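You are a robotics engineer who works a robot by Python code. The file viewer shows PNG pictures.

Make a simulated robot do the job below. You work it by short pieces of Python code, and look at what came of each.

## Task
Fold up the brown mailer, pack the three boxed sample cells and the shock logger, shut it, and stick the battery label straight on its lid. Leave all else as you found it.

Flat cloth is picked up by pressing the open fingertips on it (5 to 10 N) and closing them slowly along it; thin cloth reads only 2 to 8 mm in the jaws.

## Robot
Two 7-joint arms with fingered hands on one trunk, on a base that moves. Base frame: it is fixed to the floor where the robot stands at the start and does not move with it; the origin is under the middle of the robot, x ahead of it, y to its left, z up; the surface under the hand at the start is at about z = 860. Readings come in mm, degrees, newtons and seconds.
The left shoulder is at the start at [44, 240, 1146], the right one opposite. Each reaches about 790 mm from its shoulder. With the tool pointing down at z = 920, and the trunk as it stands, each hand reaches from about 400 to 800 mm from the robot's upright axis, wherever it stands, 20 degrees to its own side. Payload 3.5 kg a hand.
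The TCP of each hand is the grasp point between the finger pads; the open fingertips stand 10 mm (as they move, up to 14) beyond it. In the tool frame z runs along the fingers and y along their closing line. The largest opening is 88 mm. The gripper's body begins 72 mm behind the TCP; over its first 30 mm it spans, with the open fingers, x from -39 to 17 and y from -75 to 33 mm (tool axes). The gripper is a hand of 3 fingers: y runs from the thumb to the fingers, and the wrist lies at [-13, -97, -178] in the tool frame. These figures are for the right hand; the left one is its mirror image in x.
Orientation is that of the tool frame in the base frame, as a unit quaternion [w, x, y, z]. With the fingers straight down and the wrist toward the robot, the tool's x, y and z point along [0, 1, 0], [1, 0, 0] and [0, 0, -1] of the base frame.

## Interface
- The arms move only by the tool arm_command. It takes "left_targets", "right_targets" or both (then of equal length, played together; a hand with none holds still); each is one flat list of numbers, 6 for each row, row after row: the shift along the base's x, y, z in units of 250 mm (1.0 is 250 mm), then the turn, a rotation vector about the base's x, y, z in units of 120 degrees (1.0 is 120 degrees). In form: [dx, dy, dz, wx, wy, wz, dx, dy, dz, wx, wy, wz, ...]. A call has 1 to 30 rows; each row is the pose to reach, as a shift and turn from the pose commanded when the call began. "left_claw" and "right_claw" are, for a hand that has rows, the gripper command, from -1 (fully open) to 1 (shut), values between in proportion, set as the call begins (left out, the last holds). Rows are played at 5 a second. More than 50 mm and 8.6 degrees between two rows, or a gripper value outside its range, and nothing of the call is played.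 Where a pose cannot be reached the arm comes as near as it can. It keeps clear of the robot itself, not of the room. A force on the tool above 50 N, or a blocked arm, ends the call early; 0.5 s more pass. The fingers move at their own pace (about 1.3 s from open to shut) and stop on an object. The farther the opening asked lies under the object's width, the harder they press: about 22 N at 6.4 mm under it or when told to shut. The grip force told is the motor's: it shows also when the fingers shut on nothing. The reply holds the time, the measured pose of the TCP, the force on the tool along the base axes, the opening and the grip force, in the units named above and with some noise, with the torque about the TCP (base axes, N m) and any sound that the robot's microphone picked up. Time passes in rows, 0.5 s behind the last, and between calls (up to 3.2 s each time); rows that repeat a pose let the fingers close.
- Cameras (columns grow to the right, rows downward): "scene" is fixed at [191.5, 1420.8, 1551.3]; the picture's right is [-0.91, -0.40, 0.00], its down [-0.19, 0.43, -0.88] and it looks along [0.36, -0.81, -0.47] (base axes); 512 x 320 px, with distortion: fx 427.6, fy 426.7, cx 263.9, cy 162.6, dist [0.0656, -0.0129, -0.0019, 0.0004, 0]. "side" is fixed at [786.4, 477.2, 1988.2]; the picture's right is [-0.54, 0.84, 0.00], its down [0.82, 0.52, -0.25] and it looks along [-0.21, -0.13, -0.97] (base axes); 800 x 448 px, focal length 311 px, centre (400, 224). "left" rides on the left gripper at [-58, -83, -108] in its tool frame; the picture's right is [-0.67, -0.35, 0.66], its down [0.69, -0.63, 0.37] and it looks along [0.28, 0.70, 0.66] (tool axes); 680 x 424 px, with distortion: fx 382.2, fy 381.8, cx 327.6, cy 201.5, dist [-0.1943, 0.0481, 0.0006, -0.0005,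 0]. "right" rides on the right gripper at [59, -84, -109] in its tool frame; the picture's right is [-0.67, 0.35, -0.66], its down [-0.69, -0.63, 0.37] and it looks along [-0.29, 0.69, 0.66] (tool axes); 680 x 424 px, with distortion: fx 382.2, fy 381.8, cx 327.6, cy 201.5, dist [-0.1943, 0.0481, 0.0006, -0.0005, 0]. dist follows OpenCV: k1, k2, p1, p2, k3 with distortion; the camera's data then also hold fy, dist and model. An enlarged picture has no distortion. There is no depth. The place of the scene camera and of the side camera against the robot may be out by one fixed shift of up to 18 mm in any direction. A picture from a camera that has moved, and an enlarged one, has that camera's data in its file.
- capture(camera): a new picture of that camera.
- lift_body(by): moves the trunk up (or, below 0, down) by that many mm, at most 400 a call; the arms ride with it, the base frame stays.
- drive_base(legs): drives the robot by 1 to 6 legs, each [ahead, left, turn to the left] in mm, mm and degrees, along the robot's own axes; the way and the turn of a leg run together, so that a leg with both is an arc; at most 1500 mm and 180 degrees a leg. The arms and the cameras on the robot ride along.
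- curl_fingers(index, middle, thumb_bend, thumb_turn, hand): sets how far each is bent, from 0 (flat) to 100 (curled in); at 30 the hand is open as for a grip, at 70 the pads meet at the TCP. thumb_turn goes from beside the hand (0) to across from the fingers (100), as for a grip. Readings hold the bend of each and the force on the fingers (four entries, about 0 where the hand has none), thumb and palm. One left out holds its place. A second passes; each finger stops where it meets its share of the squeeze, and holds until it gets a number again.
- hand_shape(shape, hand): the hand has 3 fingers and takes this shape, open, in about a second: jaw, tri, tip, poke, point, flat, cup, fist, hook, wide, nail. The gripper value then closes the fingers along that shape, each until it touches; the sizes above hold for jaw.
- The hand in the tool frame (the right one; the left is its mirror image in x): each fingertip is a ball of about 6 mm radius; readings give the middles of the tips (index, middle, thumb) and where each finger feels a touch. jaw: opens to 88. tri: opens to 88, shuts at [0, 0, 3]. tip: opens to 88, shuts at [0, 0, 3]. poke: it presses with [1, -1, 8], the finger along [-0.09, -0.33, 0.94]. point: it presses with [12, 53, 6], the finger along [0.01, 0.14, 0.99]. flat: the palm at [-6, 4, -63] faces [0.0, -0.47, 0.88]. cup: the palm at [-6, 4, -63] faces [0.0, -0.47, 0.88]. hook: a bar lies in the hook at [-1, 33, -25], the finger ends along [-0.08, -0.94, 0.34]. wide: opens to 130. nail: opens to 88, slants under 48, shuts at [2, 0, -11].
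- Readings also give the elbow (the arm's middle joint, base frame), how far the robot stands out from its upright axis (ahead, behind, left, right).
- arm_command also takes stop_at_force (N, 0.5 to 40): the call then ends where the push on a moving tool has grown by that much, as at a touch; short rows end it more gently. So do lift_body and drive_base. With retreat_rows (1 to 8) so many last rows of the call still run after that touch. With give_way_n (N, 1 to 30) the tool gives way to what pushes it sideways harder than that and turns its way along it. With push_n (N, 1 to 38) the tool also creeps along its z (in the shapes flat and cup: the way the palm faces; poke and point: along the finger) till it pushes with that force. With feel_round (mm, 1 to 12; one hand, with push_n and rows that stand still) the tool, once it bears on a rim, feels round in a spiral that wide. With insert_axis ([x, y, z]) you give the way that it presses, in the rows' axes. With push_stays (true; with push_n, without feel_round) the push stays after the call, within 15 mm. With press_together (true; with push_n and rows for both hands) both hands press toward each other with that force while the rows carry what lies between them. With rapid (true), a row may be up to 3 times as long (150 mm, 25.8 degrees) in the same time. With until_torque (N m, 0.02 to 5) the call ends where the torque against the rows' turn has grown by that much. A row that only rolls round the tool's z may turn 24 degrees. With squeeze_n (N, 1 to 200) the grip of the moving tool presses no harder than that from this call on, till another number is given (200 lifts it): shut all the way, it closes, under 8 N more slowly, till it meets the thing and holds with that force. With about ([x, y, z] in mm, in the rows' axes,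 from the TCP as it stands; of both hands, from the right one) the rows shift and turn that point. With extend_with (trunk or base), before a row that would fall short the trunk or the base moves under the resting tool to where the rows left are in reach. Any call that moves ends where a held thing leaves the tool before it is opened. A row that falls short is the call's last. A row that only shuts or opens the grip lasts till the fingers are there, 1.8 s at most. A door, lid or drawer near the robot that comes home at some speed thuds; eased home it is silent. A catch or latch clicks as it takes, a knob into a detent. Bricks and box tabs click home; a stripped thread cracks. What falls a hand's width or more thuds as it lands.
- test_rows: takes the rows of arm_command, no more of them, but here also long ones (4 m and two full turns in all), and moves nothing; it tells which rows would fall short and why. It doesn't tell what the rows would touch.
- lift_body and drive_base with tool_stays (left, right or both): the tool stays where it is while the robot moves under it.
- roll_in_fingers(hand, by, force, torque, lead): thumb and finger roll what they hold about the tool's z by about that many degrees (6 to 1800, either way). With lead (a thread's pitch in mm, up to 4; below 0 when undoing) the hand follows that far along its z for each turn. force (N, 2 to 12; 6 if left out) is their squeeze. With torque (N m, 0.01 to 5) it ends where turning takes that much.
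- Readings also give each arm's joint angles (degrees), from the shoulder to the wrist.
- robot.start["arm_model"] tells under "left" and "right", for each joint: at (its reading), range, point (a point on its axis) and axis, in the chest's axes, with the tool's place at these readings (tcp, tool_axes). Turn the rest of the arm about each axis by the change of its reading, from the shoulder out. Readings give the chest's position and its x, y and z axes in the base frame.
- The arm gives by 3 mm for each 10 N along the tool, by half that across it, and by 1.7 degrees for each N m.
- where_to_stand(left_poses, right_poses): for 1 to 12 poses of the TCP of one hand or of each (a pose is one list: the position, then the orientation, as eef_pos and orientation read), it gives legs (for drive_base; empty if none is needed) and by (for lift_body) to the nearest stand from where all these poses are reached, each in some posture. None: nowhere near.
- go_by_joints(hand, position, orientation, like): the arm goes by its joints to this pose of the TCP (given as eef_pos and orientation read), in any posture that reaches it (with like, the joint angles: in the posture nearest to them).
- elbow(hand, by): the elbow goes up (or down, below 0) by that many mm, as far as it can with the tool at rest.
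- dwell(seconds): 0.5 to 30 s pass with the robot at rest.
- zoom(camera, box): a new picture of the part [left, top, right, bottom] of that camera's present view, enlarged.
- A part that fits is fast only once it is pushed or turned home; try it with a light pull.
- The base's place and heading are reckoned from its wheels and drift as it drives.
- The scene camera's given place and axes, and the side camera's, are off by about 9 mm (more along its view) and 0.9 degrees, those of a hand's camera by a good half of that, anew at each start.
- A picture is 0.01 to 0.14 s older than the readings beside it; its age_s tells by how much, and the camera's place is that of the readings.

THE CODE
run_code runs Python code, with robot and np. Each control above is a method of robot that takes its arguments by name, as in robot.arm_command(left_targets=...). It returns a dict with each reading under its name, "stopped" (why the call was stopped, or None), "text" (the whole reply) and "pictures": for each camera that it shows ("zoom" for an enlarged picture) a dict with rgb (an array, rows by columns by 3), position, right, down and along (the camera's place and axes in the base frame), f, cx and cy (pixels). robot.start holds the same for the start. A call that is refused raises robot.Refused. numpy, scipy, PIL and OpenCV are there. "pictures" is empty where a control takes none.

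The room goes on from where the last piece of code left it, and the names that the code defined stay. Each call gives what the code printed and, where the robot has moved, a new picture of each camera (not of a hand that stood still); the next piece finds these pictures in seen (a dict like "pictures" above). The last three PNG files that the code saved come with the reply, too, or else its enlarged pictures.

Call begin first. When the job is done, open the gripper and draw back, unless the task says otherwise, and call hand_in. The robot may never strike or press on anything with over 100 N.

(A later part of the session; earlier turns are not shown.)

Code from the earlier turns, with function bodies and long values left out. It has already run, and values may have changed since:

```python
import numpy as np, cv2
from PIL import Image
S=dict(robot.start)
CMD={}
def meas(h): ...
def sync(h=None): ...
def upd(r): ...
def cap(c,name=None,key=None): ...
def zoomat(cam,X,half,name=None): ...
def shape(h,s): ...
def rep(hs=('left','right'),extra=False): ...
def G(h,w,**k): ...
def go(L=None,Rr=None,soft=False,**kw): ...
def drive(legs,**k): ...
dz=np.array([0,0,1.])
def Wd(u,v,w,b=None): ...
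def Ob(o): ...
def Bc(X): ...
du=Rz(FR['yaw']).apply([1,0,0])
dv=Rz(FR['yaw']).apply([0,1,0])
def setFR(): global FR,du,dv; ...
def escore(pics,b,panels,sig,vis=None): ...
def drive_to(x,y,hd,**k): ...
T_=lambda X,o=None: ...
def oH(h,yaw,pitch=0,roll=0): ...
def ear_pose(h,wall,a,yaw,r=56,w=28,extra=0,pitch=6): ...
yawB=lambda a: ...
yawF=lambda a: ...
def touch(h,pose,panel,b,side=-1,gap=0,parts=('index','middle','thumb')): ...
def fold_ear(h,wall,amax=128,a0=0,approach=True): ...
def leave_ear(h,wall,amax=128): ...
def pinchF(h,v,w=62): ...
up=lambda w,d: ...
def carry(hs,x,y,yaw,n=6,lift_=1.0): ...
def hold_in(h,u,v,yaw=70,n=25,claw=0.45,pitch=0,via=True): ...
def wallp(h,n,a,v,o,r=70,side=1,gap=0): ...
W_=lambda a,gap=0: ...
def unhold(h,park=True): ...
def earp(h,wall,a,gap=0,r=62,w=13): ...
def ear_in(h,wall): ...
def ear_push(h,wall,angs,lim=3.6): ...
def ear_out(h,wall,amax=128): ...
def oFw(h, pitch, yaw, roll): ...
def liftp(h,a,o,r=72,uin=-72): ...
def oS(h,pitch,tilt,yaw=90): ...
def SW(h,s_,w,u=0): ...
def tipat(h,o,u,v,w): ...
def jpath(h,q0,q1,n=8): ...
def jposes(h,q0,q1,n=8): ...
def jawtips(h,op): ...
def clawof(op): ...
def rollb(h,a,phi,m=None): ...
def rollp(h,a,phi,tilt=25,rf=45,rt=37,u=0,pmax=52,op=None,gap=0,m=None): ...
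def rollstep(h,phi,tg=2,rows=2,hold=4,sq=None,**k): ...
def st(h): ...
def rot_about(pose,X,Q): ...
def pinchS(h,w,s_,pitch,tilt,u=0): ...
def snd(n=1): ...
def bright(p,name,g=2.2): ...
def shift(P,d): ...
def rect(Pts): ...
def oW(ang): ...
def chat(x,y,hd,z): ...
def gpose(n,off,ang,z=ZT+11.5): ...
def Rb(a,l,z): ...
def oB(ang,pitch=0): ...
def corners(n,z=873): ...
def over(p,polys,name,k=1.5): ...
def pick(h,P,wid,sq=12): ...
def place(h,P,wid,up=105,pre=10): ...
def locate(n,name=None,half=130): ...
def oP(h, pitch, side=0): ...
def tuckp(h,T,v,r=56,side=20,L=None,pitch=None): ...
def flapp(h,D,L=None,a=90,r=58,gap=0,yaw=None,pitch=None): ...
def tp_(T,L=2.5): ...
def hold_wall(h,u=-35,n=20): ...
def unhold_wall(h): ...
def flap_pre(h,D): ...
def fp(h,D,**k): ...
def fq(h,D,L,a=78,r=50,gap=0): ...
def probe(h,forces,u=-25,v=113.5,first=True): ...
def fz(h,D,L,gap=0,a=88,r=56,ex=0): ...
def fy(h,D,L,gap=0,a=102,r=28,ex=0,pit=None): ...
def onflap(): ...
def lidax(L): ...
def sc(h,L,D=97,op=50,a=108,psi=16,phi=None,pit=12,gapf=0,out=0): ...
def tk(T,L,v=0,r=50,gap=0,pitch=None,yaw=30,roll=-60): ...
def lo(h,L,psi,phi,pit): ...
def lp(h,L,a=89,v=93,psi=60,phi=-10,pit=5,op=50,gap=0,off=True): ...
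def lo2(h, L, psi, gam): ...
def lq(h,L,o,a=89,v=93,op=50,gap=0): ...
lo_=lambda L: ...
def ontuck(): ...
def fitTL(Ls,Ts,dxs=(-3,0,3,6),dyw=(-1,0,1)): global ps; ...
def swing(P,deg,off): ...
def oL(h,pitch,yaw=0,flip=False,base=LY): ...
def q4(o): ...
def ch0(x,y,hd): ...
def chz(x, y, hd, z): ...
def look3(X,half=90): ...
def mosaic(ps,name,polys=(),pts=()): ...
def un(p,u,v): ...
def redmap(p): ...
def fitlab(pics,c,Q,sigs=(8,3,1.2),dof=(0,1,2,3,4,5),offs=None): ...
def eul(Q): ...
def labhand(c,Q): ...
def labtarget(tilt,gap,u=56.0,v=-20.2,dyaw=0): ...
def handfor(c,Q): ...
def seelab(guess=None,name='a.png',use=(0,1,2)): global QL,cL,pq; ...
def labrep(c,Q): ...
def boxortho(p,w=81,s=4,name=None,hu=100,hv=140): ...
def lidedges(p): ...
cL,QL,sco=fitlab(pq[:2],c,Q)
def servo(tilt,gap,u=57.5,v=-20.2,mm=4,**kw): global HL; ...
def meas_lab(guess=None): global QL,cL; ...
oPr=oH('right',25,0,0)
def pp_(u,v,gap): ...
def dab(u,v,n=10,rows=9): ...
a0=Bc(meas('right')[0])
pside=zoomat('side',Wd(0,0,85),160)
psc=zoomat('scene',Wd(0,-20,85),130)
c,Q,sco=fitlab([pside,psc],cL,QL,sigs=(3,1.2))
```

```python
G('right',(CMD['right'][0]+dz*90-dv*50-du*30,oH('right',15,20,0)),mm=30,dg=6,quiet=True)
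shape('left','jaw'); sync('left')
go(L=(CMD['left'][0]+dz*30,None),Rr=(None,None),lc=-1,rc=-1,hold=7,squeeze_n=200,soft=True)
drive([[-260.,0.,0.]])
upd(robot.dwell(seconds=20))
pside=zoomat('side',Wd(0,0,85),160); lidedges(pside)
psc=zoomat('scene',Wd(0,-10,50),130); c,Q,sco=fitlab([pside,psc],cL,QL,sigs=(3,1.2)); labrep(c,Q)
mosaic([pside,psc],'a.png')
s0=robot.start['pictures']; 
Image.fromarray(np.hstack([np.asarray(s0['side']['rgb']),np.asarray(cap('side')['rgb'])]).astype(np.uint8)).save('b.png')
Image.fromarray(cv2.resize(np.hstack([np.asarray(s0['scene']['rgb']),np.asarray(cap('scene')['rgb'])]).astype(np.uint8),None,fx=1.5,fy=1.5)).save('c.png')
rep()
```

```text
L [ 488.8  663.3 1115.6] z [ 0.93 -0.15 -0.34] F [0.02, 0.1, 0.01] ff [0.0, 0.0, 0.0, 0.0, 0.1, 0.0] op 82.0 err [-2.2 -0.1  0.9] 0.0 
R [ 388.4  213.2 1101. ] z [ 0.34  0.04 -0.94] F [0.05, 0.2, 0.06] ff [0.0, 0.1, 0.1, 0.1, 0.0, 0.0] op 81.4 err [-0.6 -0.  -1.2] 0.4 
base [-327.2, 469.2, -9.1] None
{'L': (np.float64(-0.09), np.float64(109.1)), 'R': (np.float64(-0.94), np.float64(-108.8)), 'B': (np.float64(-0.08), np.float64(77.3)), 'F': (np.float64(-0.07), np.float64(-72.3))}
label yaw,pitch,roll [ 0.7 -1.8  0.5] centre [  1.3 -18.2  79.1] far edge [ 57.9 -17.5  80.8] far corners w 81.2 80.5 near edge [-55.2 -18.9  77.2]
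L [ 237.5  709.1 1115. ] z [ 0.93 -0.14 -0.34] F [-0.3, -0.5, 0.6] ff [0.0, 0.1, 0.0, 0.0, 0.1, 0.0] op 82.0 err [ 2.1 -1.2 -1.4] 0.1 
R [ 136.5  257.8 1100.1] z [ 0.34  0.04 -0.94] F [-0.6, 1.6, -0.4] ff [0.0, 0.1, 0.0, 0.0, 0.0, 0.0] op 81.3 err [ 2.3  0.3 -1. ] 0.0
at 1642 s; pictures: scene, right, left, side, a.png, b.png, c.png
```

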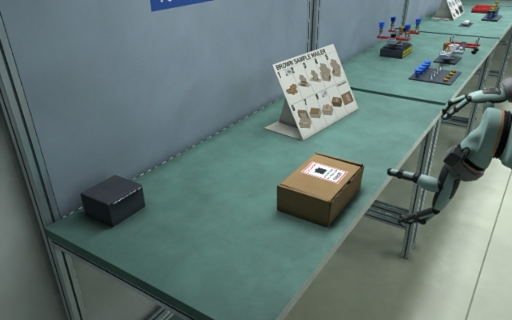

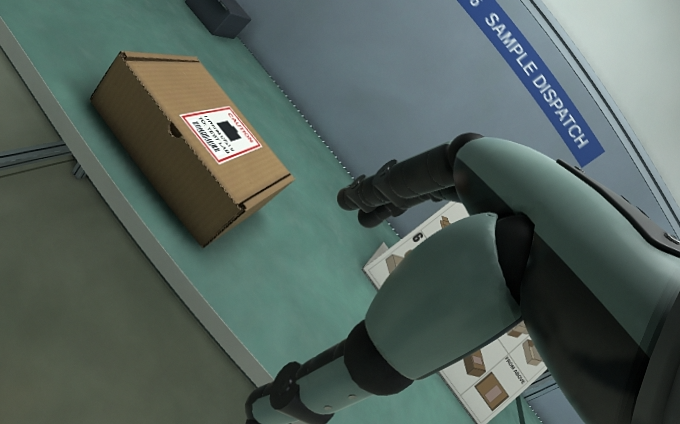

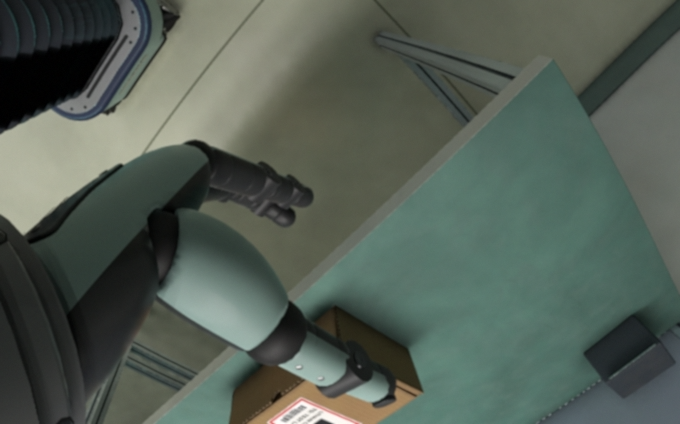

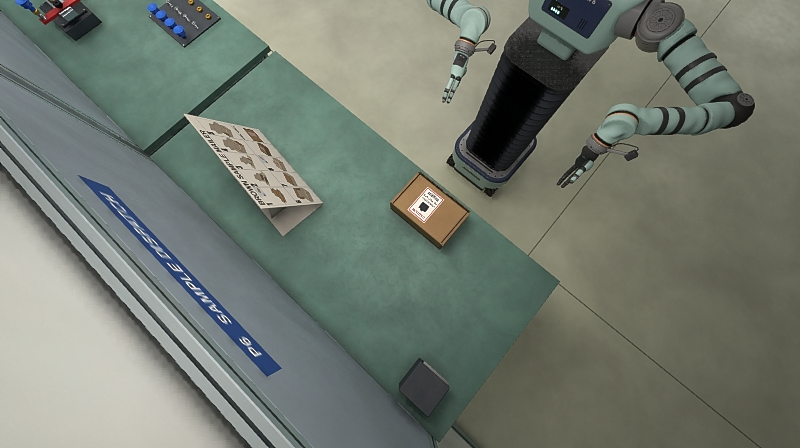

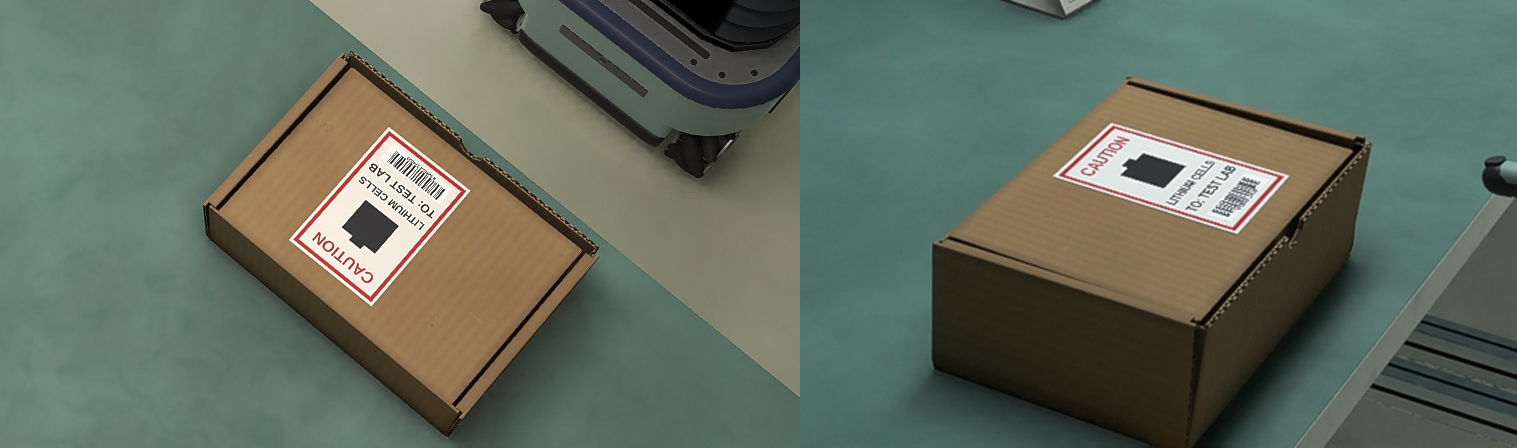

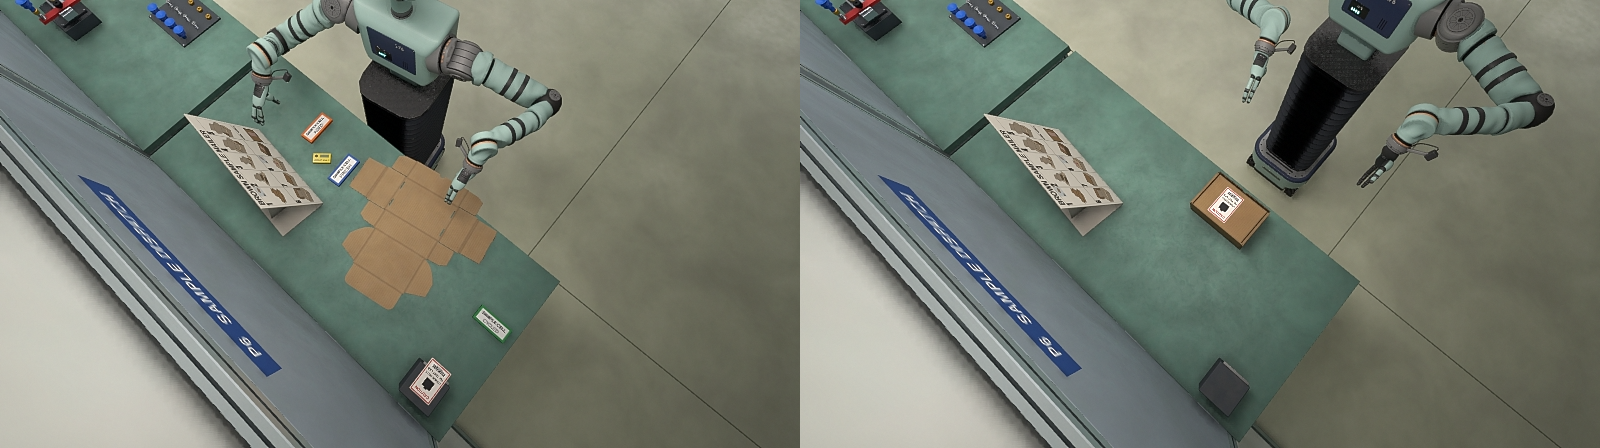

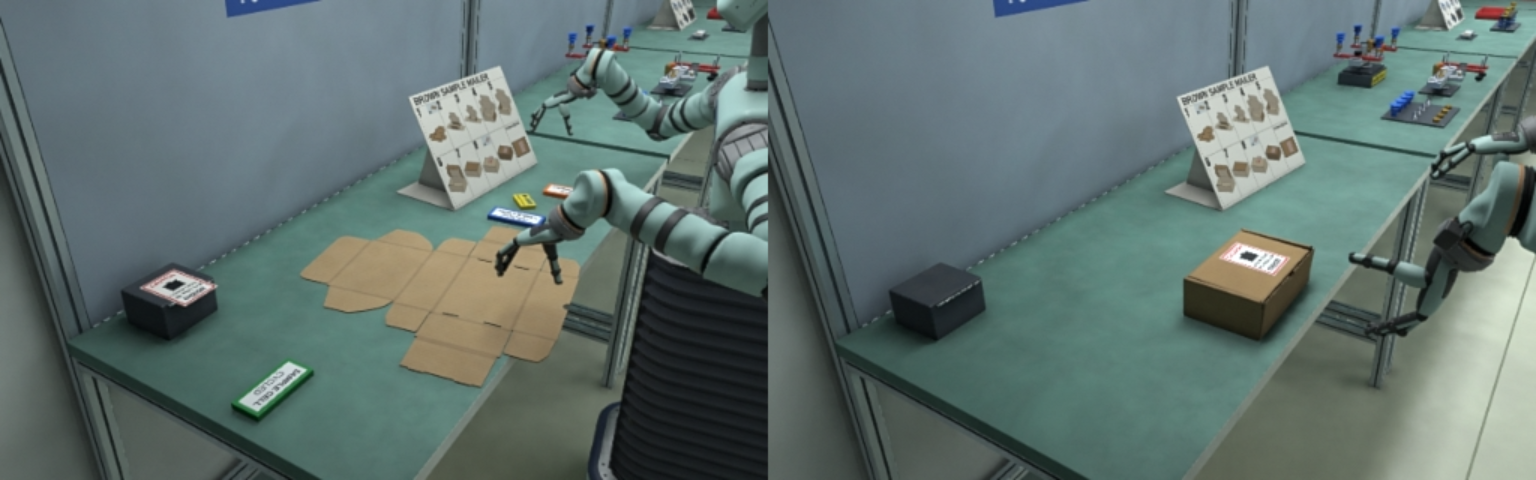

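Request:
hand_in()

```text
Handed in.
```

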